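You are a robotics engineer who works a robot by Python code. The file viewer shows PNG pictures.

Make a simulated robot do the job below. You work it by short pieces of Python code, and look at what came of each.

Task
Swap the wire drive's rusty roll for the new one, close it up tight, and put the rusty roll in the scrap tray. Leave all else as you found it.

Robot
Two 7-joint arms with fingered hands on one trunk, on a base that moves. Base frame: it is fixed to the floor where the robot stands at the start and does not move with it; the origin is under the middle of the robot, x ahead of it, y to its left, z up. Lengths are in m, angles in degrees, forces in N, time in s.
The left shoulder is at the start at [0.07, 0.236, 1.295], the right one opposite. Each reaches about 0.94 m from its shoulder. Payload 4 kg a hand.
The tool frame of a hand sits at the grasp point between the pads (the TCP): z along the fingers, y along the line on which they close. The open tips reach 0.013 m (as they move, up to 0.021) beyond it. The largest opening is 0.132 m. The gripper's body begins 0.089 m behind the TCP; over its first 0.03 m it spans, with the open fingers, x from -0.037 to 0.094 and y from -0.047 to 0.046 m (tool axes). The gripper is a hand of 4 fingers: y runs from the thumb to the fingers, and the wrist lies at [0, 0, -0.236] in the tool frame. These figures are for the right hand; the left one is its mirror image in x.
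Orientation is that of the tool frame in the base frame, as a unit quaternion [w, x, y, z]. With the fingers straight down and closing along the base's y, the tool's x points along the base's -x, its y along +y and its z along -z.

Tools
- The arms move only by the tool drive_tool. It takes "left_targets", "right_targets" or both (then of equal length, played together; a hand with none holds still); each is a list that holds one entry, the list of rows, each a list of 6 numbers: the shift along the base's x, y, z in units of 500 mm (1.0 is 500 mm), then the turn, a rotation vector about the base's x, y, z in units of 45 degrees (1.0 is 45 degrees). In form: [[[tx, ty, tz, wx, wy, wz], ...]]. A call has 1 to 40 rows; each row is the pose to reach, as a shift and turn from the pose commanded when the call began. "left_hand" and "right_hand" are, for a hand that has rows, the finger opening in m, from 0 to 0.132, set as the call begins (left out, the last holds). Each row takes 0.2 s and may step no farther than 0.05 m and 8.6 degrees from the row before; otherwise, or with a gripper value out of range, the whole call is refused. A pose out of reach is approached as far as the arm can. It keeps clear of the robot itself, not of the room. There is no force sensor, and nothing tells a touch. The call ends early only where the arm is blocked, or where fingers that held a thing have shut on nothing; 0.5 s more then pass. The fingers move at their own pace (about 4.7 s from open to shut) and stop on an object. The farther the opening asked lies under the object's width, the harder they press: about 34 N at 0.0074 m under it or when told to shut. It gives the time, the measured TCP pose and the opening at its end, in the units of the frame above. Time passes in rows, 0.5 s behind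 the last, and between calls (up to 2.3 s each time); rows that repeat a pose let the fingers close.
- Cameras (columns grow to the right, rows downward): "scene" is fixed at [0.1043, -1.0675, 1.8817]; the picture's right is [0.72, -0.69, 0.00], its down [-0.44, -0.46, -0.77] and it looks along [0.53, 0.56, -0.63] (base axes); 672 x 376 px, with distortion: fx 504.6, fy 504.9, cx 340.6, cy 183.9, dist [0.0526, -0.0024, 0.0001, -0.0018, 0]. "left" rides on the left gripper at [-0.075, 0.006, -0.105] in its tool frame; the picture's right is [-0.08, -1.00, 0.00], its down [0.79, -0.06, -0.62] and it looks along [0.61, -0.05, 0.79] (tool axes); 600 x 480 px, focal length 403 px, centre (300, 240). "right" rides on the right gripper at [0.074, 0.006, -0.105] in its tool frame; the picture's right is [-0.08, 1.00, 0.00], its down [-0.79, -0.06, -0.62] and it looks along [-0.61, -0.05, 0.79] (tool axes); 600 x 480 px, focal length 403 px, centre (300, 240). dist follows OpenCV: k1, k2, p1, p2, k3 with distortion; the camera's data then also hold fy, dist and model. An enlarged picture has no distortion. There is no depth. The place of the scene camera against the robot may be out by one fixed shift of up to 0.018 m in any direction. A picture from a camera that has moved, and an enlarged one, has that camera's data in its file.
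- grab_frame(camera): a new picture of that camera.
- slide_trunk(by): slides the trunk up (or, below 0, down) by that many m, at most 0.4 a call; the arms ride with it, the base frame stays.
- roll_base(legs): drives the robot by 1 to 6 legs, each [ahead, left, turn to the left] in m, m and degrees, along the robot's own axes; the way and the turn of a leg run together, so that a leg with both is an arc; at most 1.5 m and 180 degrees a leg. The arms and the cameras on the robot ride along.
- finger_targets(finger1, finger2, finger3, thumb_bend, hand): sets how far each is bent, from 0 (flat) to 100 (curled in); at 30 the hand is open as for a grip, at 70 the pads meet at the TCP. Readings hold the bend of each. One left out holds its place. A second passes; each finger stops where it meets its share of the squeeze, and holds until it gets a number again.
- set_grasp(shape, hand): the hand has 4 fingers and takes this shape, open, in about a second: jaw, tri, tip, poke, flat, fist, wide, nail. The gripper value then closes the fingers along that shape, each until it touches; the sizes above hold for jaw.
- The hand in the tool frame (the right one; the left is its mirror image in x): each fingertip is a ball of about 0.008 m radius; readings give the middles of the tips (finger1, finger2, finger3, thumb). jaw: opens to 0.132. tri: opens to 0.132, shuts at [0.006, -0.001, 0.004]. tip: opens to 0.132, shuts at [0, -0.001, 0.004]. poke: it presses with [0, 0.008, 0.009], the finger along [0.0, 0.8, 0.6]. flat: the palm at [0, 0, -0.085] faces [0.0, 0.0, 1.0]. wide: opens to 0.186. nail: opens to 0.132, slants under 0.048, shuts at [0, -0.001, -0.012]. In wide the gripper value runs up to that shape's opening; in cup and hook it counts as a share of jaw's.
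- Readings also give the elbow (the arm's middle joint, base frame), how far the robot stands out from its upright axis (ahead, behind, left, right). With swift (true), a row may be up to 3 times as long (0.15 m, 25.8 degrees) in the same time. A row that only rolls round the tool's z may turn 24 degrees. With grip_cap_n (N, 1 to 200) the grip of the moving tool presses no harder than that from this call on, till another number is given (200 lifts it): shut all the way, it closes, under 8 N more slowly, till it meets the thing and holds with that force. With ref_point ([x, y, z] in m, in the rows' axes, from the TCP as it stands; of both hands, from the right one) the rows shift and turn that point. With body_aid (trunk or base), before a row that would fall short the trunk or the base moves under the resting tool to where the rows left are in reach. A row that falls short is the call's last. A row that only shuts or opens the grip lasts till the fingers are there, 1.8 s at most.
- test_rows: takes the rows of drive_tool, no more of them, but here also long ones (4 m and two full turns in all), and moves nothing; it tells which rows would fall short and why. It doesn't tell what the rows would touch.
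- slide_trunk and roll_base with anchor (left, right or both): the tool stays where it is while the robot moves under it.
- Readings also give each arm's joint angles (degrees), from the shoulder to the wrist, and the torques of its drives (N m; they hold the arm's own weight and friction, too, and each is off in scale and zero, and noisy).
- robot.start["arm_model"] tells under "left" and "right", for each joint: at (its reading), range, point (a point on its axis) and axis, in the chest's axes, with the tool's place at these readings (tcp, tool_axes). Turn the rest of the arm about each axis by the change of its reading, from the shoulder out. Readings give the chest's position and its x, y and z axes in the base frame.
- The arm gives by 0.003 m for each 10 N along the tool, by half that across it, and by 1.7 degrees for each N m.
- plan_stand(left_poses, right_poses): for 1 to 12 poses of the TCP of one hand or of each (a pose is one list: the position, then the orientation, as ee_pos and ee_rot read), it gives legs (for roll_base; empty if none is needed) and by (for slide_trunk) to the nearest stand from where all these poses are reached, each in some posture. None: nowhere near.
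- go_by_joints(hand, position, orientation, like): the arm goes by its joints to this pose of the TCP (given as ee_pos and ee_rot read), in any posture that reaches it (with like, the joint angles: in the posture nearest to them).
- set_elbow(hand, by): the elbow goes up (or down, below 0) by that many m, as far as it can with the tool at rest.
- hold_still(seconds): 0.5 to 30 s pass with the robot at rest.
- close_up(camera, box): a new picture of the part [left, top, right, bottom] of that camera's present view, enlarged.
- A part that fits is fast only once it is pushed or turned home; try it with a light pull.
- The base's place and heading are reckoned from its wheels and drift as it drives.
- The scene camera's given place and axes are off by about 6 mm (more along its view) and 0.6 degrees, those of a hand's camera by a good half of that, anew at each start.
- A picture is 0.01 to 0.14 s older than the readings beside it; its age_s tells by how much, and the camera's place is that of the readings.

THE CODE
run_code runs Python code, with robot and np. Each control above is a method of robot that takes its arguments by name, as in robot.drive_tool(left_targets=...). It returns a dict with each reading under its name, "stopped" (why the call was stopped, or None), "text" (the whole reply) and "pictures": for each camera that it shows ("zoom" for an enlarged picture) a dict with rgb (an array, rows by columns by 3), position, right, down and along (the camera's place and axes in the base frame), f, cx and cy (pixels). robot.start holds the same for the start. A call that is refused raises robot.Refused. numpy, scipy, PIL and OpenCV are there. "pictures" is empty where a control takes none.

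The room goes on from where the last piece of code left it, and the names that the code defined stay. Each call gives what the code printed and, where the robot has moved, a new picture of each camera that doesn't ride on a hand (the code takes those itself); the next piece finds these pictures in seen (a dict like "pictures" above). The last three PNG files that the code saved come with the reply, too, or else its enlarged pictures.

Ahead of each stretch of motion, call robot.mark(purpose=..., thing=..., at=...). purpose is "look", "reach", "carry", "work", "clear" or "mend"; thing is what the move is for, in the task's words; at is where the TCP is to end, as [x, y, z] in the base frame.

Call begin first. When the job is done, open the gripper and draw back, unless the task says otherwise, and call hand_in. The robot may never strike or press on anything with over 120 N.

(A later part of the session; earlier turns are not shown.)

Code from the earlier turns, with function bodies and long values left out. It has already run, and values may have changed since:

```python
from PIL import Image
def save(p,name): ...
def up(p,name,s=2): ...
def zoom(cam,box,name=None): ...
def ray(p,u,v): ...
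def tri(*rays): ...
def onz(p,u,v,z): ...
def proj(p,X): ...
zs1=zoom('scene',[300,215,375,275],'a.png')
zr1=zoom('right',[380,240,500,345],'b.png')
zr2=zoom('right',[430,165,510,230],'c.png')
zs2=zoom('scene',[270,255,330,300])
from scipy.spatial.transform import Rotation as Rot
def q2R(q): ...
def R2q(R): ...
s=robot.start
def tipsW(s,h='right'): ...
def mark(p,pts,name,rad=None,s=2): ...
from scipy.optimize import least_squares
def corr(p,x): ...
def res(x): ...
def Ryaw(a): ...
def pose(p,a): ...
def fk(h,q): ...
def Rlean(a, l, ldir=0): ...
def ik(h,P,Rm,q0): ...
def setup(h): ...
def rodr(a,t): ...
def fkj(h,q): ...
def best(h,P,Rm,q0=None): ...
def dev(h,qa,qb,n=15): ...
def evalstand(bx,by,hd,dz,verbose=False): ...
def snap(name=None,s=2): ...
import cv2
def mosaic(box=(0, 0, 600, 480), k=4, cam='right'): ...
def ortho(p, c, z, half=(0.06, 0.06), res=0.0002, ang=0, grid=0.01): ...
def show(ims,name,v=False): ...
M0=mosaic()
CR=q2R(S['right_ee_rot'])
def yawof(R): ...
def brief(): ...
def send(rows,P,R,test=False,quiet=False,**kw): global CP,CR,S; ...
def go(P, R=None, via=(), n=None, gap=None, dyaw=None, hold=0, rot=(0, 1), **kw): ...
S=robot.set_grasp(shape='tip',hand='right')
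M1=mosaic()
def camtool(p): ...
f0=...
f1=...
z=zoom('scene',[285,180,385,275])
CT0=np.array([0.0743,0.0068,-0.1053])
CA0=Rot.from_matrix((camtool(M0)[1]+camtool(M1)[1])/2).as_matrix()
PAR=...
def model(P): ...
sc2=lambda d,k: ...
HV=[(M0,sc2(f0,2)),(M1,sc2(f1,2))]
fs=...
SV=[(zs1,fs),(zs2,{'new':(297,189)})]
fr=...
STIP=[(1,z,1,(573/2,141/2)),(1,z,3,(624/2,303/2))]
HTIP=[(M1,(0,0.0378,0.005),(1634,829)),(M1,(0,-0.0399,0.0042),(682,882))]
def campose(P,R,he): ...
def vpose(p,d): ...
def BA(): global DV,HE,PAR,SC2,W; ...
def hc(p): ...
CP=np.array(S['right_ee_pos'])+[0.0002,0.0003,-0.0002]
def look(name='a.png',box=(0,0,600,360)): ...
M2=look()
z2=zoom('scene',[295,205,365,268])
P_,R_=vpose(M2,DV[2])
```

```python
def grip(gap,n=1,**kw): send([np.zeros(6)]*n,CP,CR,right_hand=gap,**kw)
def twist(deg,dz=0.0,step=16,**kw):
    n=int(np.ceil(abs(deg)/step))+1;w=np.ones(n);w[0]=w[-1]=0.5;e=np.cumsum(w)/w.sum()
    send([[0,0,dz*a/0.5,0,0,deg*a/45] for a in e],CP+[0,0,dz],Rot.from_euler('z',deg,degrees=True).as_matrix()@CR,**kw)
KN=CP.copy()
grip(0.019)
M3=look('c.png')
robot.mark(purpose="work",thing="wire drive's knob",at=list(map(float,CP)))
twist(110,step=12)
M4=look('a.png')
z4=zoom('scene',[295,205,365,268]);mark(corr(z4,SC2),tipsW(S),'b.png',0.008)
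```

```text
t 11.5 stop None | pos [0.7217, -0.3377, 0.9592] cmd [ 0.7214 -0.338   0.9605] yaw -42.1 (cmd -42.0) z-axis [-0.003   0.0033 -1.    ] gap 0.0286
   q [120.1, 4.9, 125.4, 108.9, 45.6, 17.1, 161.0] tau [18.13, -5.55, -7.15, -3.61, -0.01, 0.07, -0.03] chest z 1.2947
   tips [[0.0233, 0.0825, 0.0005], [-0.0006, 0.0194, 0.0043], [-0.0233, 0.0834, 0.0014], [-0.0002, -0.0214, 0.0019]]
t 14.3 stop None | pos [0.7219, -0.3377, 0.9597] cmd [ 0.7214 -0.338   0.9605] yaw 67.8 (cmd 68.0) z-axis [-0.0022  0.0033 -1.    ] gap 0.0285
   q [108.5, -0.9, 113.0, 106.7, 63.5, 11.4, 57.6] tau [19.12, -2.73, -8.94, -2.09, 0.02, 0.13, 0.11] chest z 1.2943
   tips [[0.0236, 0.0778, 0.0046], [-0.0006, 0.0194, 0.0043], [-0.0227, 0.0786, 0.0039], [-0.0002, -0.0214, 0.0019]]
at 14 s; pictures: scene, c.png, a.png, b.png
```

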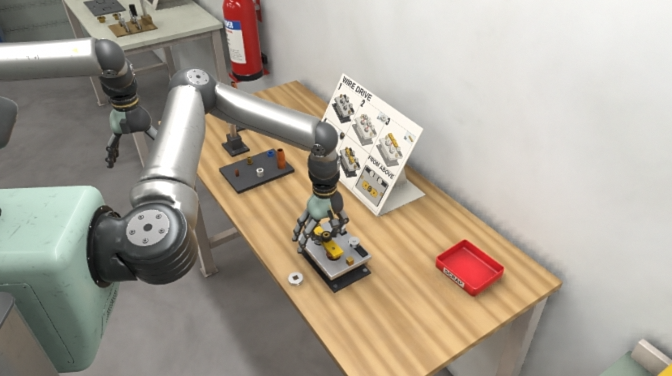

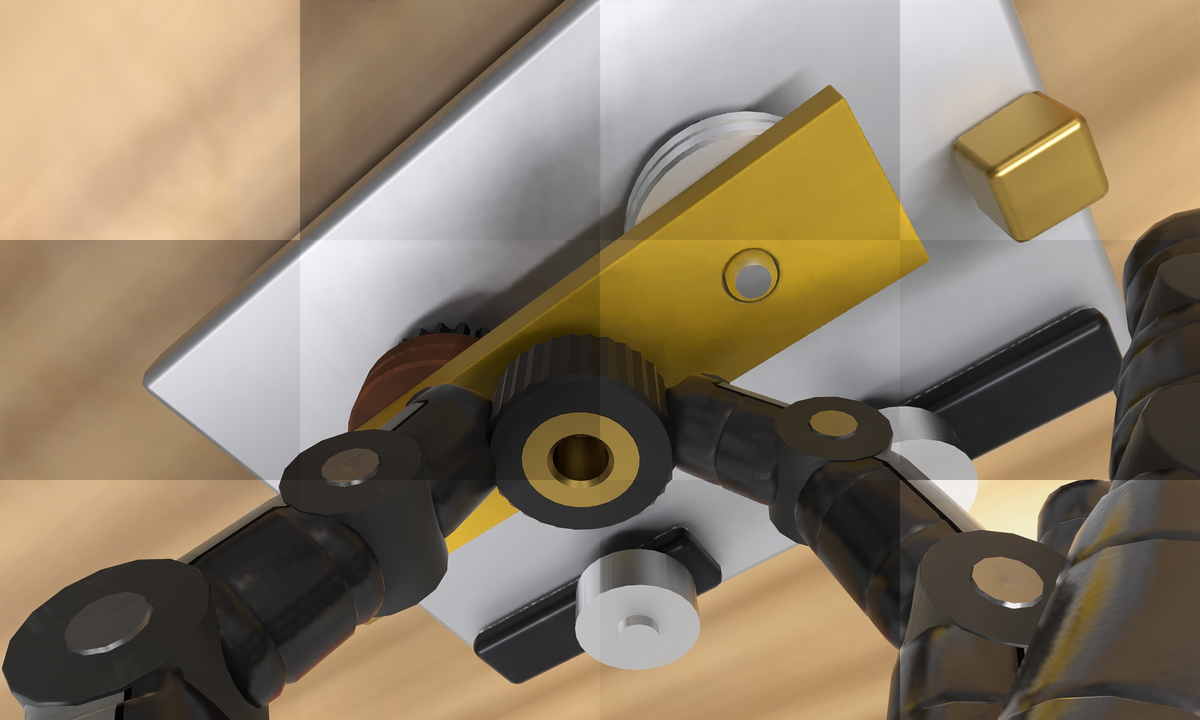

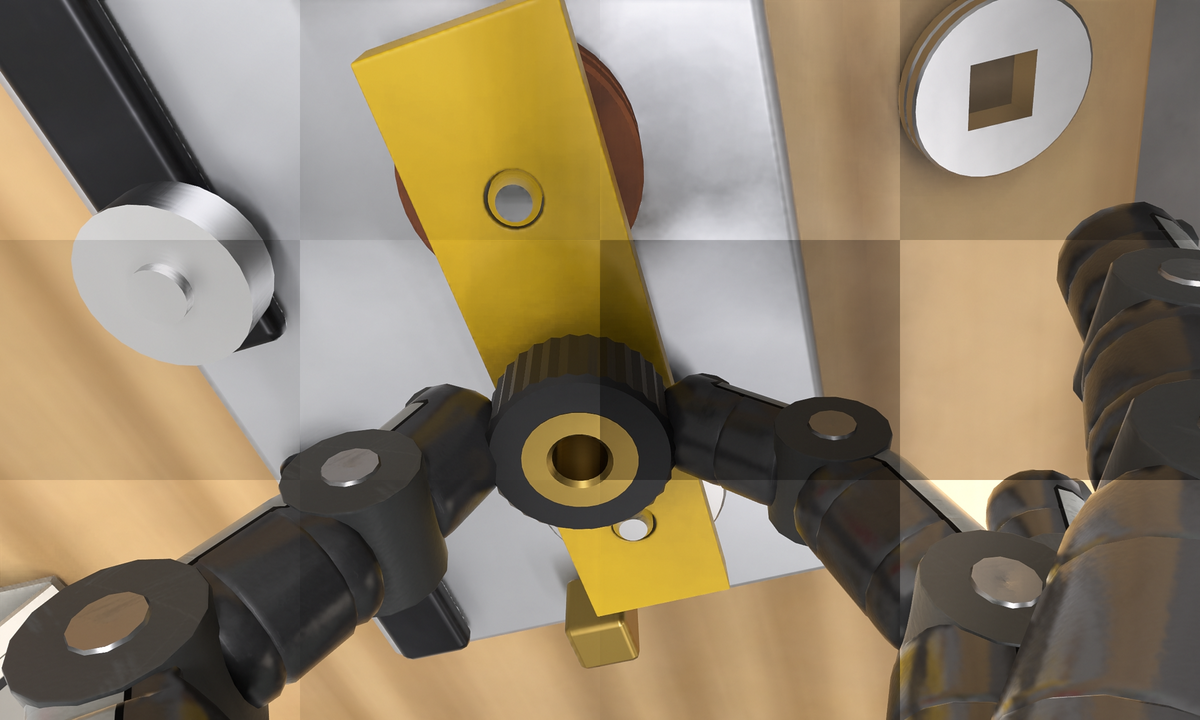

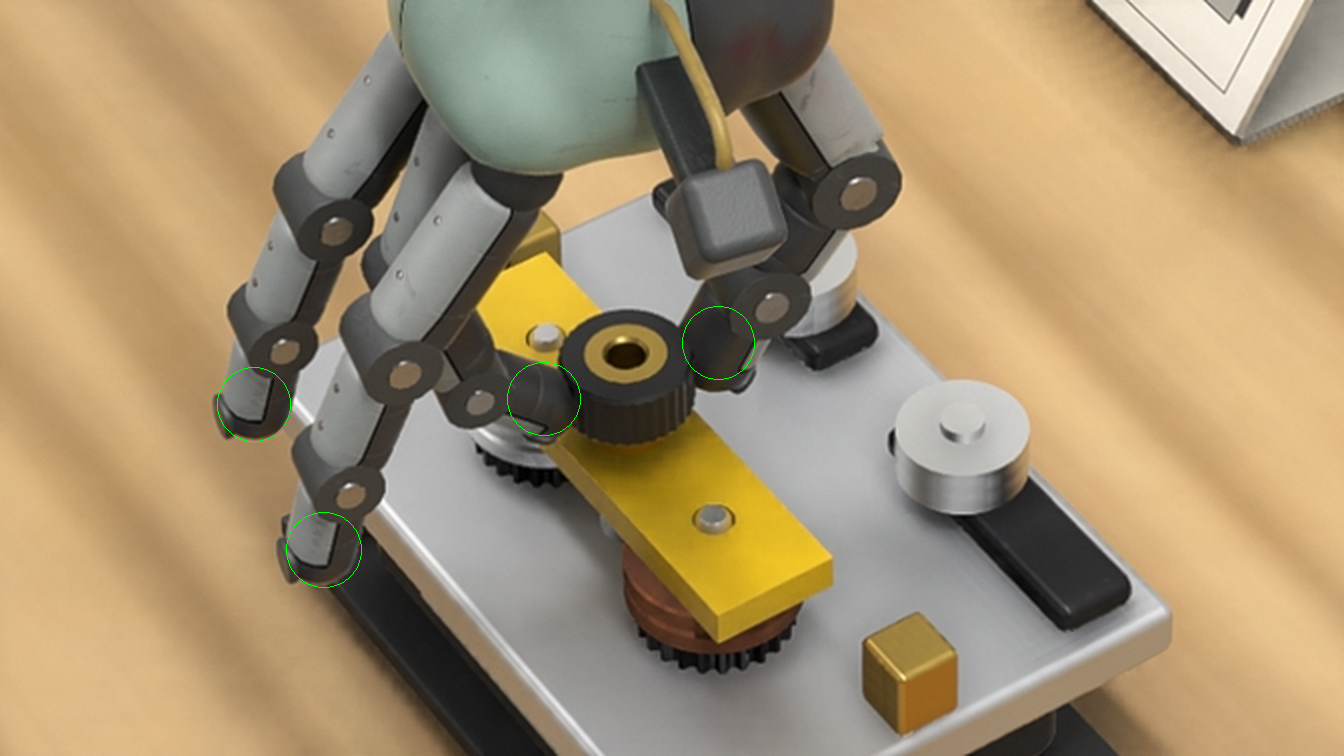

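```python
HV.append((M4,sc2({'pinL':(634,530),'pinR':(514,203),'idR':(159,295),'barLn':(730,589),'barLf':(597,617),'barRf':(352,64),'new':(1003,89.5)},2)))
twist(218,dz=0.0015,step=20)
M5=look('a.png')
z5=zoom('scene',[295,205,365,268]);mark(corr(z5,SC2),tipsW(S),'b.png',0.008)
```

```text
t 17.1 stop None | pos [0.7212, -0.337, 0.96] cmd [ 0.7214 -0.338   0.962 ] yaw -73.8 (cmd -74.0) z-axis [ 0.002 -0.004 -1.   ] gap 0.0279
   q [104.0, -3.0, 108.2, 106.3, 69.2, 8.5, -158.8] tau [19.44, -1.84, -11.25, -1.28, -0.32, 0.72, 0.12] chest z 1.2954
   tips [[0.0236, 0.0778, 0.0046], [-0.0006, 0.0194, 0.0043], [-0.0227, 0.0786, 0.0039], [-0.0002, -0.0214, 0.0019]]
at 17 s; pictures: scene, a.png, b.png
```

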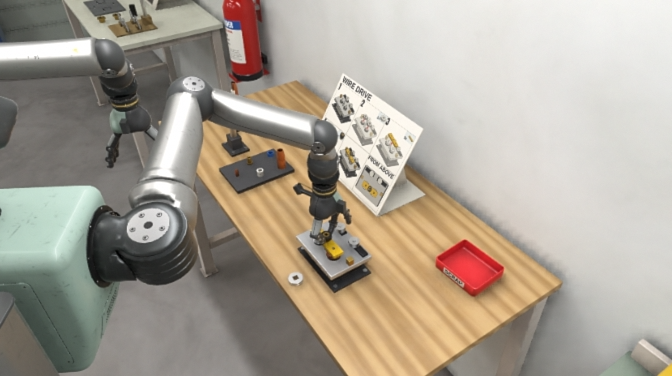

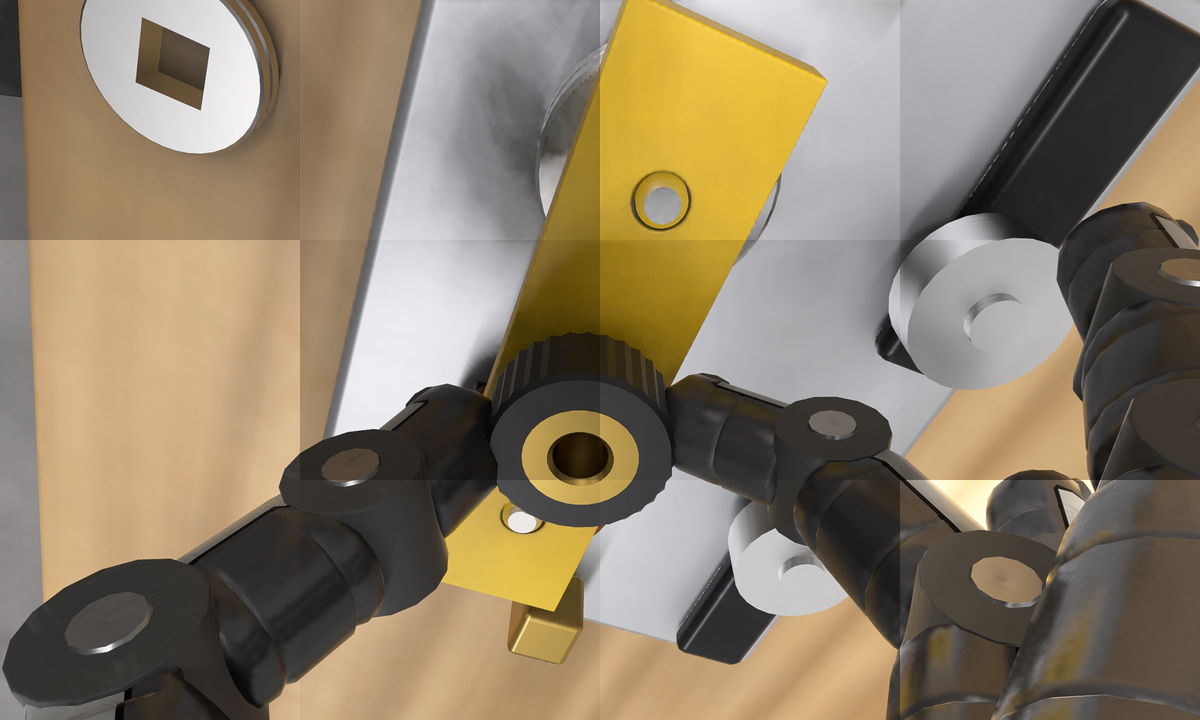

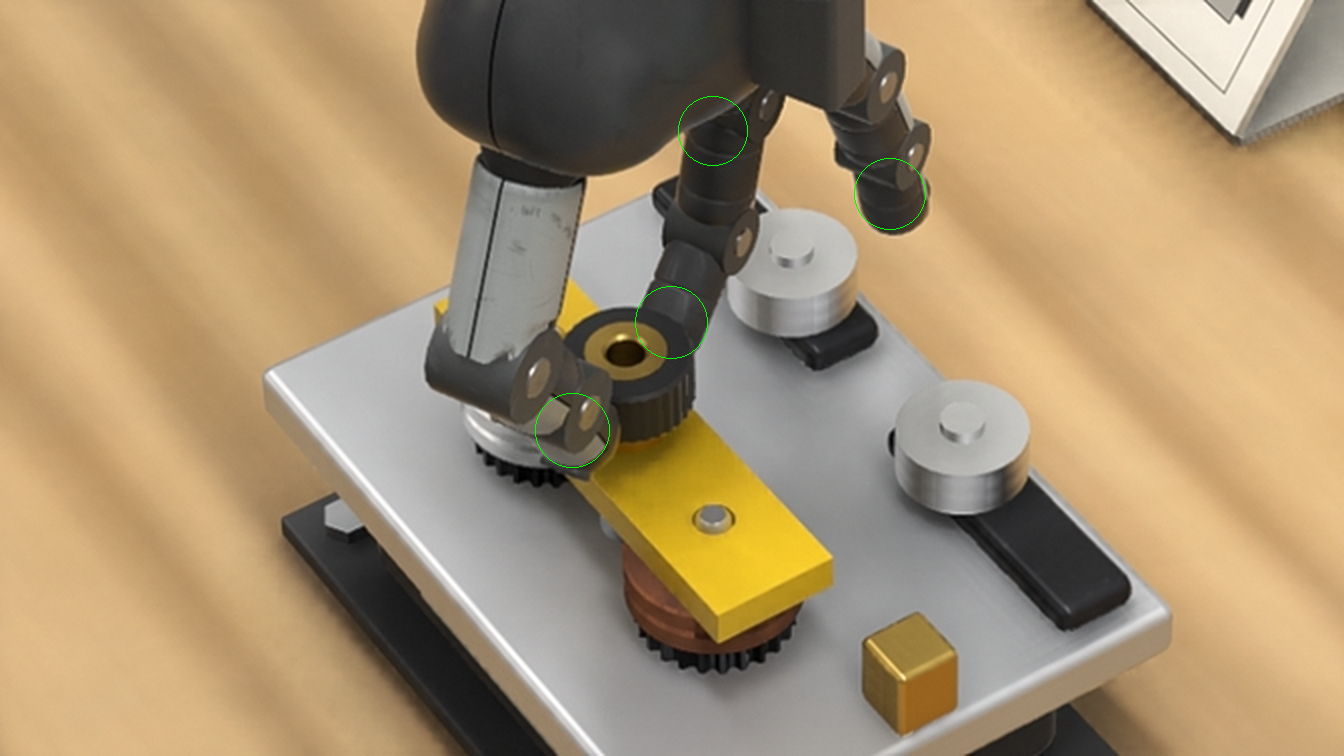

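```python
HV.append((M5,sc2({'pinL':(662,206),'pinR':(522,522),'idL':(997,324),'barLf':(827,81),'barRf':(555,612),'new':(172.5,63)},2)))
def twist(deg,dz=0.0,step=22,pre=0,**kw):
    n=int(np.ceil(abs(deg)/step))+1;w=np.ones(n);w[0]=w[-1]=0.5;e=np.r_[np.zeros(pre),np.cumsum(w)/w.sum()]
    send([[0,0,dz*a/0.5,0,0,deg*a/45] for a in e],CP+[0,0,dz],Rot.from_euler('z',deg,degrees=True).as_matrix()@CR,**kw)
twist(-328,dz=-0.0012,pre=1,right_hand=0.038)
M6=look('c.png')
grip(0.019)
twist(328,dz=0.002)
M7=look('a.png')
z7=zoom('scene',[295,205,365,268])
show([cv2.resize(z_['rgb'][130:250,250:380],None,fx=4,fy=4,interpolation=cv2.INTER_CUBIC) for z_ in (z5,z7)],'b.png')
```

```text
t 22.4 stop None | pos [0.7214, -0.337, 0.9605] cmd [ 0.7214 -0.338   0.9608] yaw -42.2 (cmd -42.0) z-axis [ 0.0019 -0.0007 -1.    ] gap 0.0377
   q [130.6, 13.0, 136.4, 110.5, 26.6, 21.3, 153.5] tau [15.85, -6.54, -4.1, -3.92, 0.04, 0.08, -0.03] chest z 1.2944
   tips [[0.0232, 0.0989, -0.0078], [0.0003, 0.0276, 0.0046], [-0.0228, 0.098, -0.0083], [-0.0006, -0.0279, 0.0026]]
t 23.9 stop None | pos [0.7206, -0.3385, 0.959] cmd [ 0.7214 -0.338   0.9608] yaw -42.2 (cmd -42.0) z-axis [ 0.0026  0.0011 -1.    ] gap 0.0258
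   q [130.6, 13.0, 136.4, 110.6, 26.6, 21.0, 153.5] tau [16.23, -6.25, -4.43, -2.48, -0.08, 0.43, 0.02] chest z 1.2944
   tips [[0.0224, 0.0914, -0.0033], [0.0004, 0.0192, 0.0051], [-0.023, 0.091, -0.0029], [0.0003, -0.0207, 0.0016]]
t 27.6 stop None | pos [0.7222, -0.3373, 0.9612] cmd [ 0.7214 -0.338   0.9628] yaw -73.9 (cmd -74.0) z-axis [ 0.0044 -0.0008 -1.    ] gap 0.0256
   q [101.6, -3.6, 105.6, 105.9, 72.4, 6.8, -157.7] tau [19.38, -2.04, -10.72, -0.9, -0.18, -0.02, 0.11] chest z 1.2955
   tips [[0.0232, 0.0786, 0.0039], [0.0004, 0.0192, 0.0051], [-0.0232, 0.0785, 0.0038], [0.0003, -0.0207, 0.0016]]
at 28 s; pictures: scene, c.png, a.png, b.png
```

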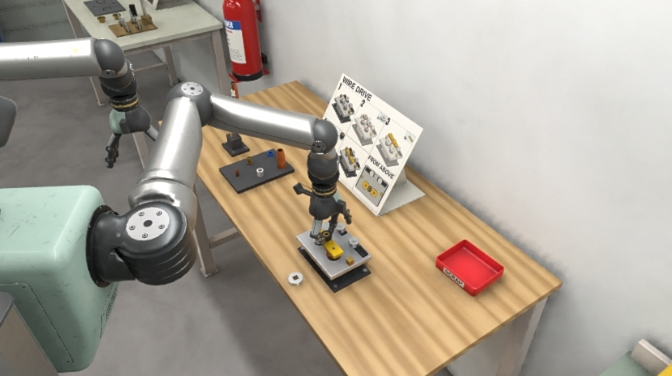

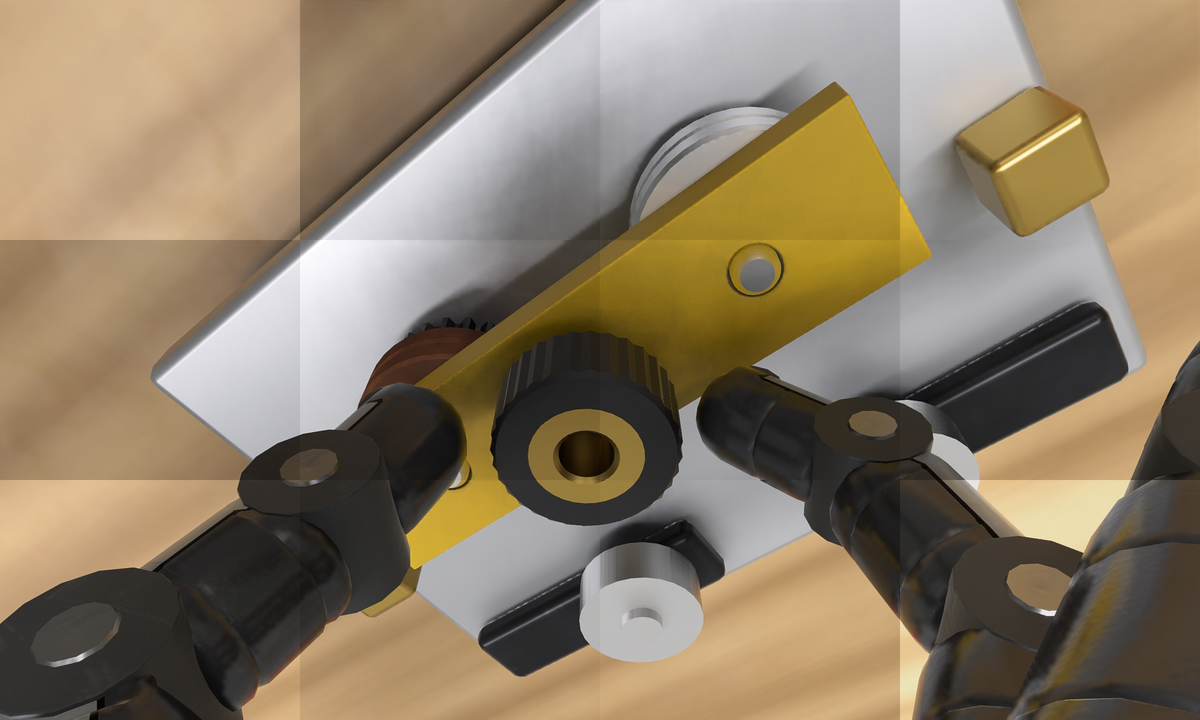

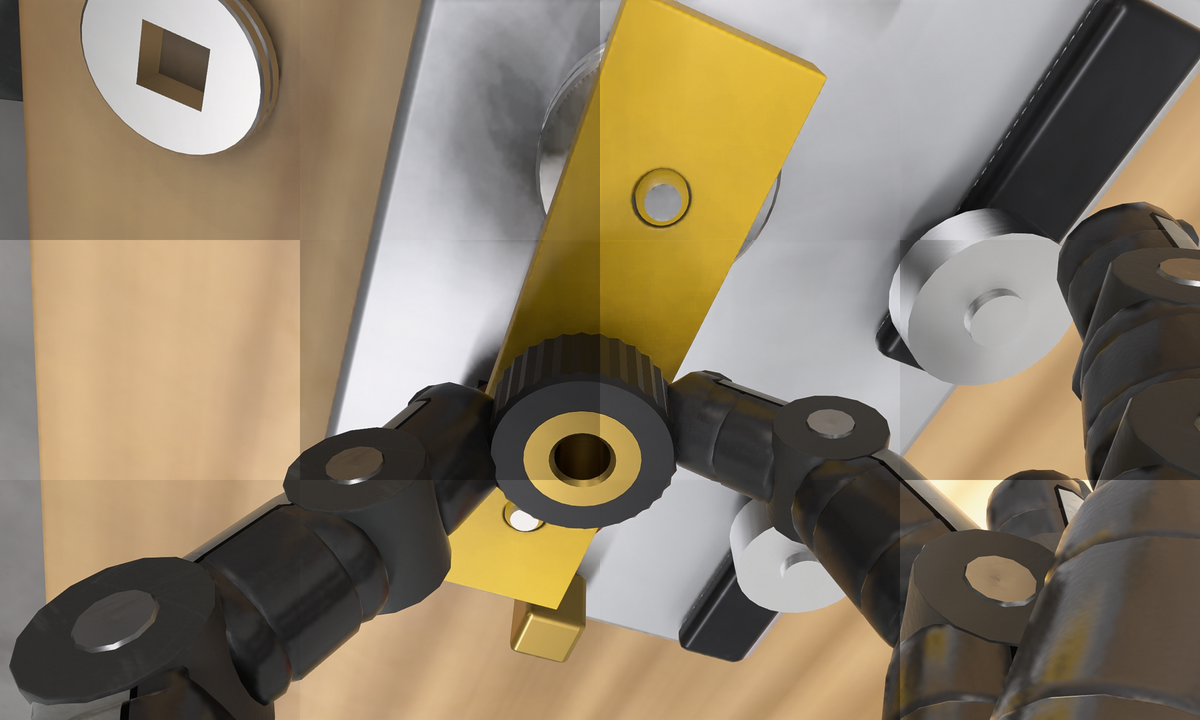

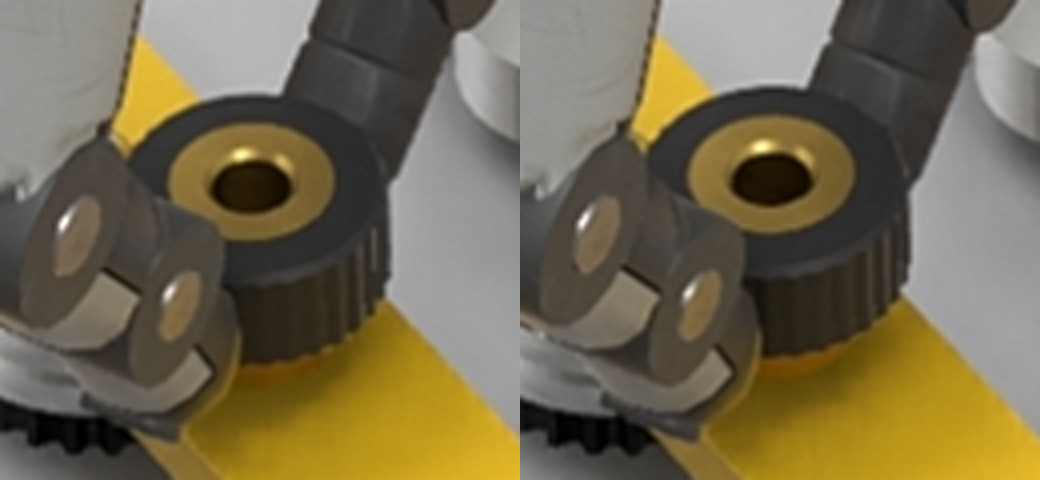

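```python
def knobrise(za,zb):
    t=za['rgb'][160:190,295:335];m=cv2.matchTemplate(cv2.resize(zb['rgb'][130:210,285:345],None,fx=4,fy=4,interpolation=cv2.INTER_CUBIC),cv2.resize(t,None,fx=4,fy=4,interpolation=cv2.INTER_CUBIC),cv2.TM_CCOEFF_NORMED)
    _,mx,_,loc=cv2.minMaxLoc(m);k=(proj(corr(za,SC2),W['knob'])-proj(corr(za,SC2),W['knob']+[0,0,0.001]))[1]
    return round((30-loc[1]/4)/k,2),round(loc[0]/4-10,2),round(mx,2)
print(knobrise(z4,z5),knobrise(z5,z7))
turns=2
def unscrew():
    global turns
    z0=0.9598+turns*0.00114
    twist(-328,dz=z0-CP[2],pre=1,right_hand=0.038,quiet=True)
    grip(0.019,quiet=True)
    twist(328,dz=0.0027);turns+=1
    zz=zoom('scene',[295,205,365,268]);print('rise since first turn',knobrise(z5,zz),'expected on thread',(turns-1)*1.14);return zz
z8=unscrew()
show([cv2.resize(z_['rgb'][130:250,250:380],None,fx=4,fy=4,interpolation=cv2.INTER_CUBIC) for z_ in (z7,z8)],'b.png')
```

```text
(np.float64(0.77), -0.25, 0.93) (np.float64(1.23), 0.0, 0.99)
t 38.3 stop None | pos [0.7228, -0.3367, 0.9635] cmd [ 0.7214 -0.338   0.9648] yaw -74.0 (cmd -74.0) z-axis [-0.0012 -0.0016 -1.    ] gap 0.0249
   q [104.5, -2.7, 108.3, 106.2, 69.2, 8.9, -158.7] tau [21.91, -2.65, -11.38, -3.4, -0.51, -0.86, 0.1] chest z 1.2963
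   tips [[0.0229, 0.0793, 0.0032], [0.0003, 0.0202, 0.0037], [-0.0232, 0.0788, 0.0038], [0.0002, -0.0207, 0.0023]]
rise since first turn (np.float64(2.3), 0.0, 0.99) expected on thread 2.28
at 38 s; pictures: scene, b.png
```

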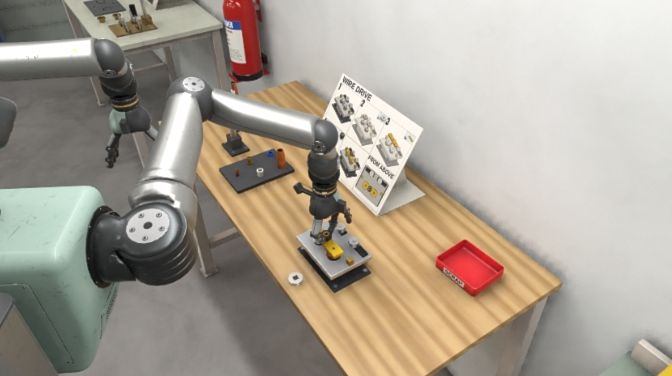

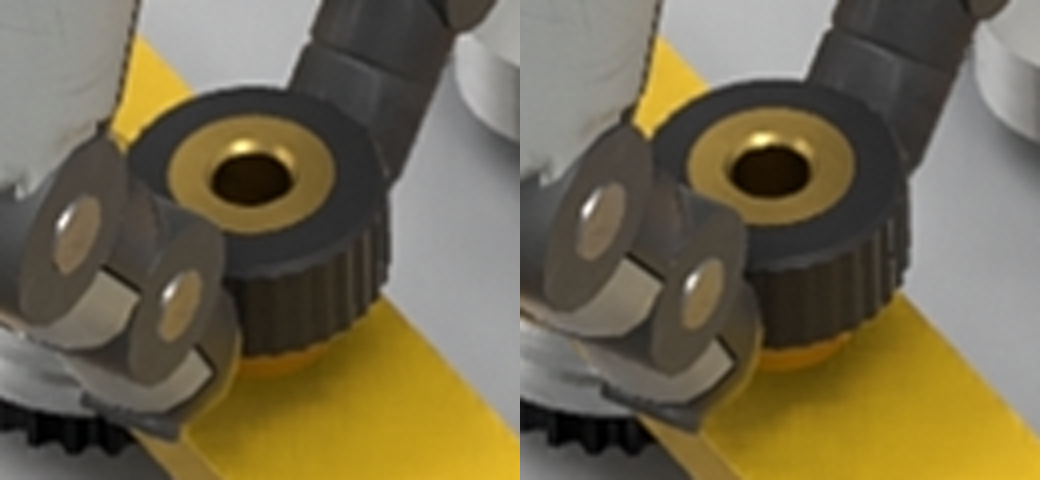

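```python
def unscrew(zprev):
    global turns
    z0=0.9598+turns*0.00114
    twist(-328,dz=z0-CP[2],pre=1,right_hand=0.038,quiet=True)
    grip(0.019,quiet=True)
    twist(328,dz=0.0033);turns+=1
    zz=zoom('scene',[295,205,365,268]);r=knobrise(zprev,zz);print('turn',turns,'rise',r);return zz,r
zp=z8
for i in range(2):
    zz,r=unscrew(zp);zq=zp;zp=zz
    if abs(r[0]-1.14)>0.45 or S['stopped']:break
show([cv2.resize(z_['rgb'][130:250,250:380],None,fx=4,fy=4,interpolation=cv2.INTER_CUBIC) for z_ in (zq,zp)],'b.png')
M8=look('a.png')
```

```text
t 48.5 stop None | pos [0.722, -0.3357, 0.9635] cmd [ 0.7214 -0.338   0.9665] yaw -73.7 (cmd -74.0) z-axis [-0.0008 -0.0044 -1.    ] gap 0.0269
   q [102.7, -3.6, 105.9, 106.0, 71.8, 8.0, -158.0] tau [19.5, -2.32, -11.11, -1.31, -0.32, -0.07, 0.07] chest z 1.2954
   tips [[0.0223, 0.0779, 0.0043], [0.0002, 0.0188, 0.0037], [-0.0223, 0.0776, 0.0039], [0.0002, -0.0197, 0.0024]]
turn 4 rise (np.float64(1.23), 0.0, 0.99)
t 58.2 stop None | pos [0.7223, -0.337, 0.9682] cmd [ 0.7214 -0.338   0.9677] yaw -74.2 (cmd -74.0) z-axis [-0.0036 -0.0048 -1.    ] gap 0.0252
   q [105.1, -2.9, 108.0, 106.2, 69.2, 9.9, -158.6] tau [17.44, -2.57, -8.36, -1.85, -0.01, 0.17, 0.08] chest z 1.2955
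   tips [[0.0233, 0.084, 0.0018], [-0.0005, 0.0196, 0.0055], [-0.0225, 0.0788, 0.0032], [0.0003, -0.0198, 0.0029]]
turn 5 rise (np.float64(5.06), 0.0, 0.98)
at 58 s; pictures: scene, b.png, a.png
```

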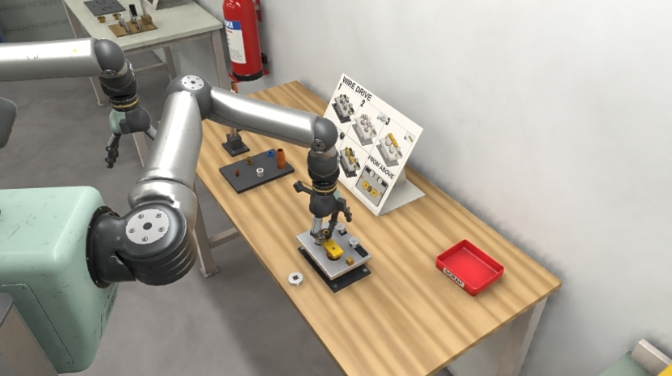

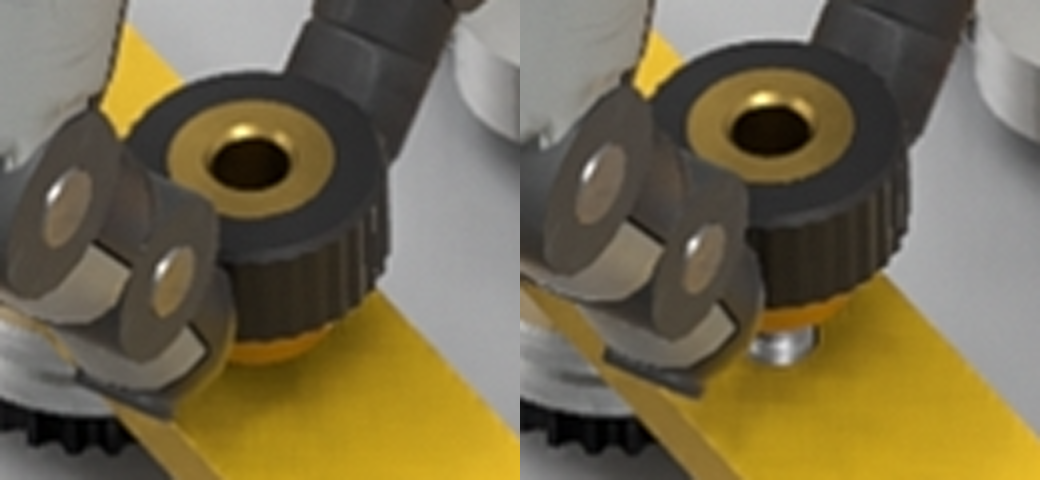

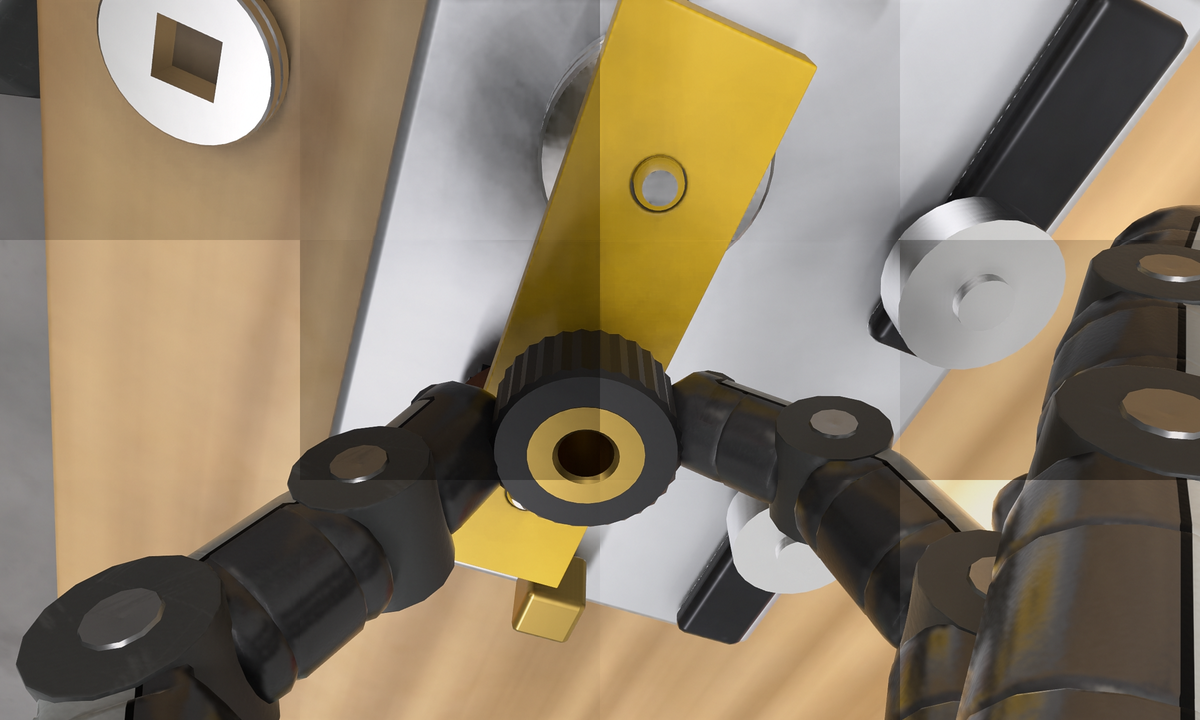

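```python
HV.append((M8,sc2({'pinL':(660,187),'idL':(984,304),'barLf':(817,68),'barRf':(558,588),'new':(186.5,58)},2)))
BA()
c4=[(971,65),(1037.5,49),(1032,115.5),(968,130.5)];c5=[(142,17),(210,48.5),(201.5,110),(135,81)]
for z_ in (PAR['zn'],):
    A=np.array([onz(hc(M4),2*u,2*v,z_) for u,v in c4]);B=np.array([onz(hc(M5),2*u,2*v,z_) for u,v in c5])
    for Q in (A,B):
        e=np.roll(Q,-1,0)-Q;print(Q.mean(0),np.linalg.norm(e,axis=1),np.degrees(np.arctan2(e[:,1],e[:,0]))%90)
def depth(p,uv,X):
    o,d=ray(p,*uv);t=(X[:2]-o[:2])@d[:2]/(d[:2]@d[:2]);return o+t*d
print(depth(hc(M4),(2*1011,2*103),A[2]),A[2]);print(depth(hc(M5),(2*159,2*71),B[3]),B[3])
show([ortho(hc(m),W['new'],PAR['zn'],(0.03,0.03),0.0001,grid=0.005) for m in (M4,M5)],'a.png')
print('bar thickness',depth(hc(M2),(2*834,2*85),W['barLn']),W['barLn'],depth(hc(M5),(2*815,2*67),W['barLf']))
```

```text
cx=0.7219(0.3) cy=-0.3374(0.3) th=-9.5301(247.6) zk=0.9630(0.7) zp=0.9423(0.7) a=0.0339(0.1) zb=0.9408(0.7) w=0.0148(0.1) l=0.0577(0.2) zi=0.9335(0.8) ix=0.0658(0.3) iy=0.0339(0.2) zbr=0.9303(0.8) bx=0.0195(0.2) by=0.0797(0.3) nx=0.6223(0.5) ny=-0.3219(0.6) zn=0.8616(0.9)
HE [-0.0014  0.0018  0.0015  0.0029  0.0006 -0.0034] [0.0005 0.0005 0.0007 0.0018 0.0028 0.0034]
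SC [0.0025 0.0151 0.0121 0.0121 0.0019 0.0019] od [ 0.0031  0.0083 -0.0003 -0.0007  0.0021  0.0084] chi2 105.94504394326545 140
[[-0.394  -0.2659 -0.0761 -0.3418  0.9694 -0.926 ]
 [ 0.2329  0.9582  0.722   0.8153  0.2998  3.2884]
 [ 0.0804 -0.0984  0.6501 -2.2803 -2.1284 -0.4835]
 [ 0.0135  0.1141 -0.6279  1.1806 -0.1229  0.0558]
 [ 0.5952 -0.2505  0.1766  0.2959  1.3037 -1.4527]
 [-0.5352 -0.4844 -0.7588  0.6273 -0.6388 -0.467 ]]
{0: {}, 1: {'brL': 2.9}, 2: {'idR': 2.9}, 3: {}, 4: {}, 5: {}}
[ 0.6226 -0.322   0.8616] [0.0143 0.0143 0.0145 0.0144] [76.6572 77.2334 76.9116 76.7439]
[ 0.6224 -0.3221  0.8616] [0.0145 0.0142 0.0148 0.0143] [76.6063 77.5424 76.9818 76.4858]
[ 0.6172 -0.3134  0.8495] [ 0.6172 -0.3134  0.8616]
[ 0.6138 -0.3276  0.8493] [ 0.6136 -0.3274  0.8616]
bar thickness [ 0.7169 -0.2781  0.9329] [ 0.7169 -0.278   0.9408] [ 0.7461 -0.2827  0.9315]
at 58 s; pictures: a.png
```

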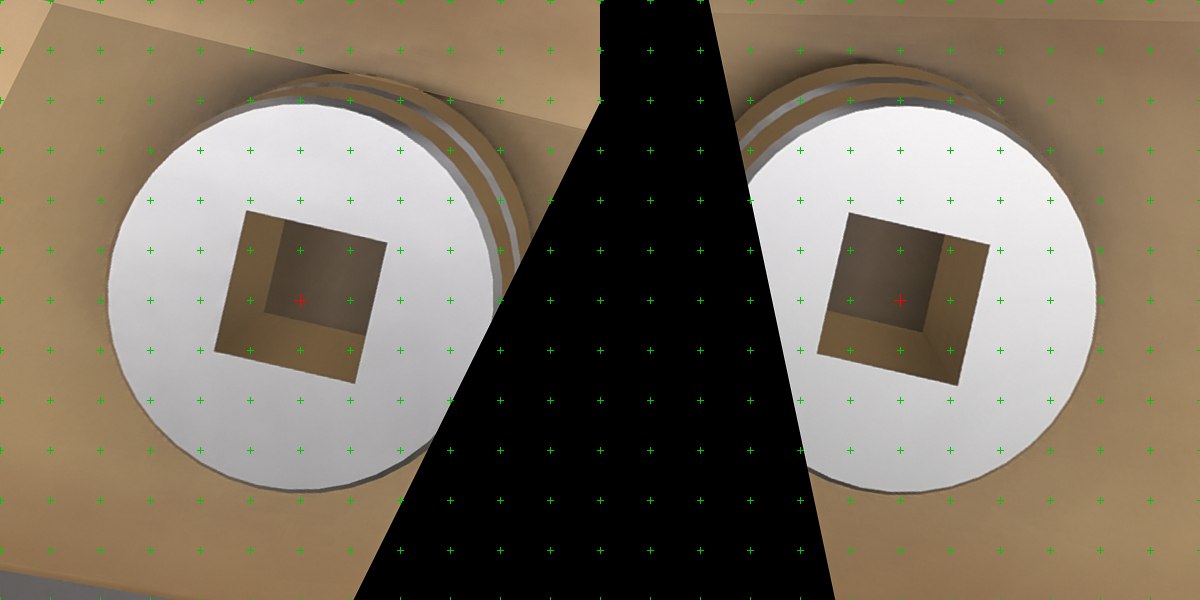

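```python
ZT=0.8495
KP=np.array([0.64,-0.505,0.8688])
robot.mark(purpose="carry",thing="wire drive's knob",at=list(map(float,KP)))
go(KP,dyaw=-116,via=[CP+[0,0,0.04],[0.64,-0.505,0.985]],rot=(0.1,0.75),n=36)
M9=look('a.png')
z9=zoom('scene',[325,270,415,350]);mark(corr(z9,SC2),tipsW(S),'b.png',0.008)
```

```text
t 65.9 stop None | pos [0.6396, -0.5052, 0.8679] cmd [ 0.64   -0.505   0.8688] yaw 170.2 (cmd 170.0) z-axis [-0.0005 -0.006  -1.    ] gap 0.0252
   q [103.2, 21.4, 119.2, 117.5, 53.9, -3.9, -74.5] tau [12.19, -3.87, -6.8, 0.18, -0.17, 0.08, 0.25] chest z 1.2961
   tips [[0.0233, 0.084, 0.0018], [-0.0005, 0.0196, 0.0055], [-0.0225, 0.0788, 0.0032], [0.0003, -0.0198, 0.0029]]
at 66 s; pictures: scene, a.png, b.png
```

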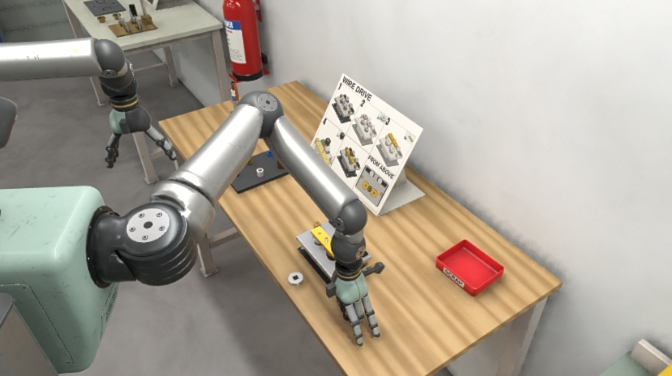

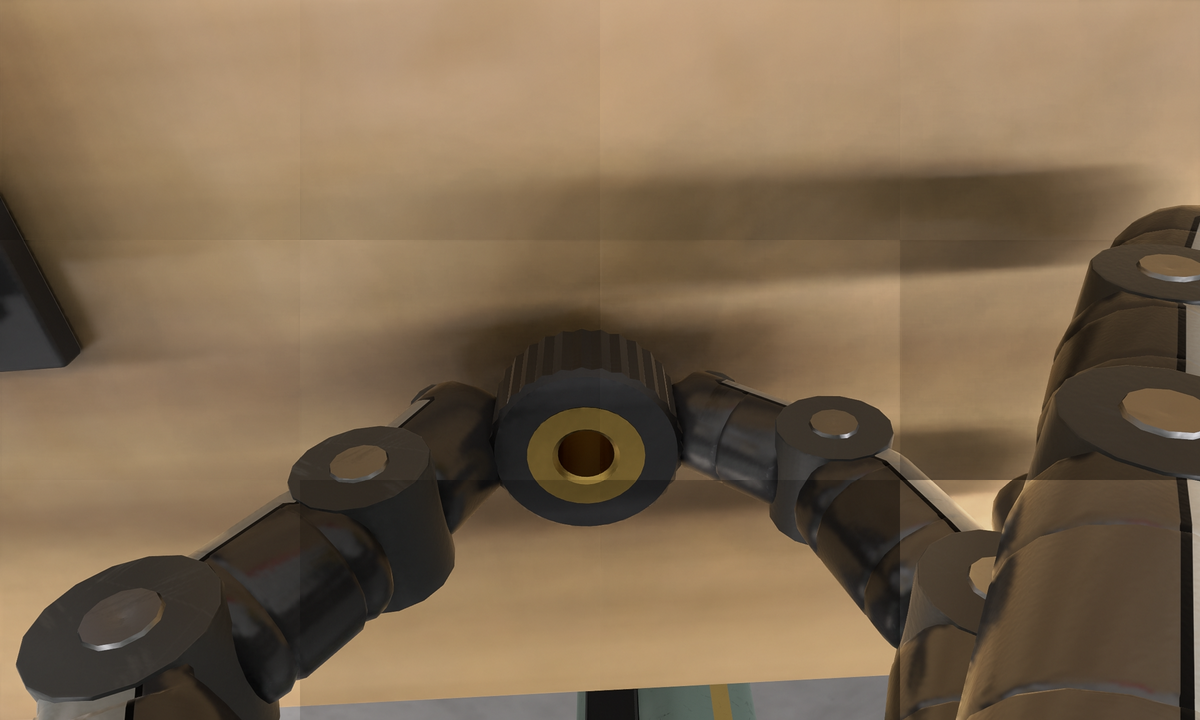

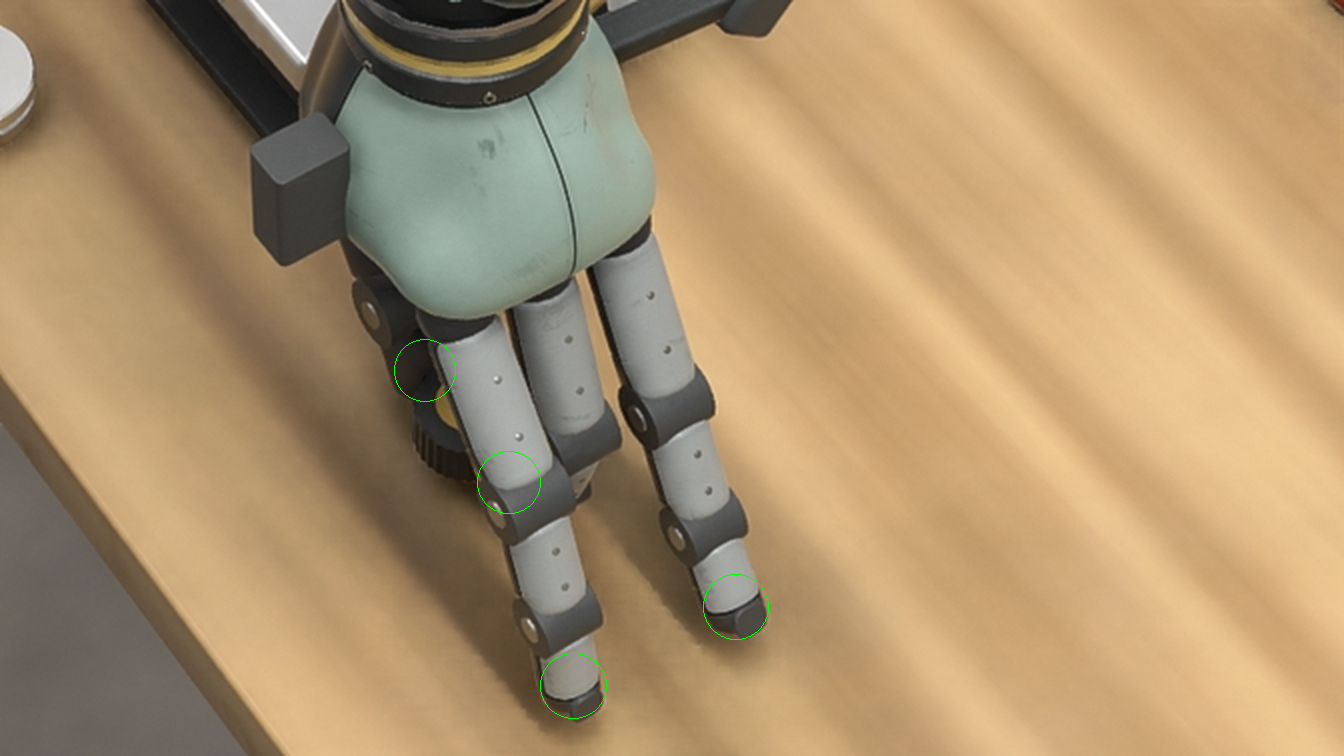

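```python
robot.mark(purpose="clear",thing="wire drive's knob",at=[0.64,-0.505,0.93])
grip(0.042)
M10=look('c.png',box=(150,120,450,360))
TH=PAR['th'];C0=np.array([PAR['cx'],PAR['cy'],0])
RB=Ryaw(90+TH)@Rot.from_euler('x',-2.5,degrees=True).as_matrix()
print('tip heights',(RB@[0,0.022,0.005])[2],(RB@[0,-0.023,0.003])[2])
robot.mark(purpose="reach",thing="wire drive's yellow bar",at=[float(C0[0]),float(C0[1]),0.943])
go(C0+[0,0,0.995],RB,via=[[0.64,-0.505,0.96],[0.67,-0.44,0.995]],rot=(0.15,0.95),n=22)
S=robot.set_grasp(shape='jaw',hand='right');brief()
M11=look('a.png')
z11=zoom('scene',[290,205,400,330],'b.png')
```

```text
t 67.6 stop None | pos [0.6396, -0.5051, 0.8678] cmd [ 0.64   -0.505   0.8688] yaw 170.2 (cmd 170.0) z-axis [-0.0005 -0.006  -1.    ] gap 0.0435
   q [103.1, 21.4, 119.3, 117.5, 53.9, -3.9, -74.5] tau [11.99, -3.34, -6.89, 0.05, -0.11, 0.09, 0.09] chest z 1.2961
   tips [[0.023, 0.1008, -0.0107], [0.0003, 0.0288, 0.0047], [-0.0226, 0.1016, -0.0117], [-0.0004, -0.0312, 0.0032]]
tip heights -0.004035614585871897 -0.004000390574148301
t 72.3 stop None | pos [0.7235, -0.3354, 0.9955] cmd [ 0.7219 -0.3374  0.995 ] yaw 80.3 (cmd 80.5) z-axis [-0.0451  0.0038 -0.999 ] gap 0.0435
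   q [125.1, 5.5, 124.0, 107.7, 46.4, 24.9, 38.5] tau [16.06, -4.93, -5.84, -3.57, 0.14, 0.15, 0.16] chest z 1.2954
   tips [[0.0232, 0.103, -0.0121], [0.0003, 0.0288, 0.0047], [-0.0226, 0.1016, -0.0117], [-0.0004, -0.0312, 0.0032]]
t 73.2 stop None | pos [0.7233, -0.3359, 0.9955] cmd [ 0.7219 -0.3374  0.995 ] yaw 80.3 (cmd 80.5) z-axis [-0.0446  0.0094 -0.999 ] gap 0.1305
   q [125.1, 5.6, 124.0, 107.8, 46.4, 24.9, 38.5] tau [17.18, -5.51, -5.96, -3.45, 0.01, 0.21, 0.06] chest z 1.2954
   tips [[0.023, 0.0747, 0.0047], [0.0, 0.0722, 0.0065], [-0.0231, 0.0754, 0.0053], [0.0001, -0.0719, 0.0048]]
at 73 s; pictures: scene, c.png, a.png, b.png
```

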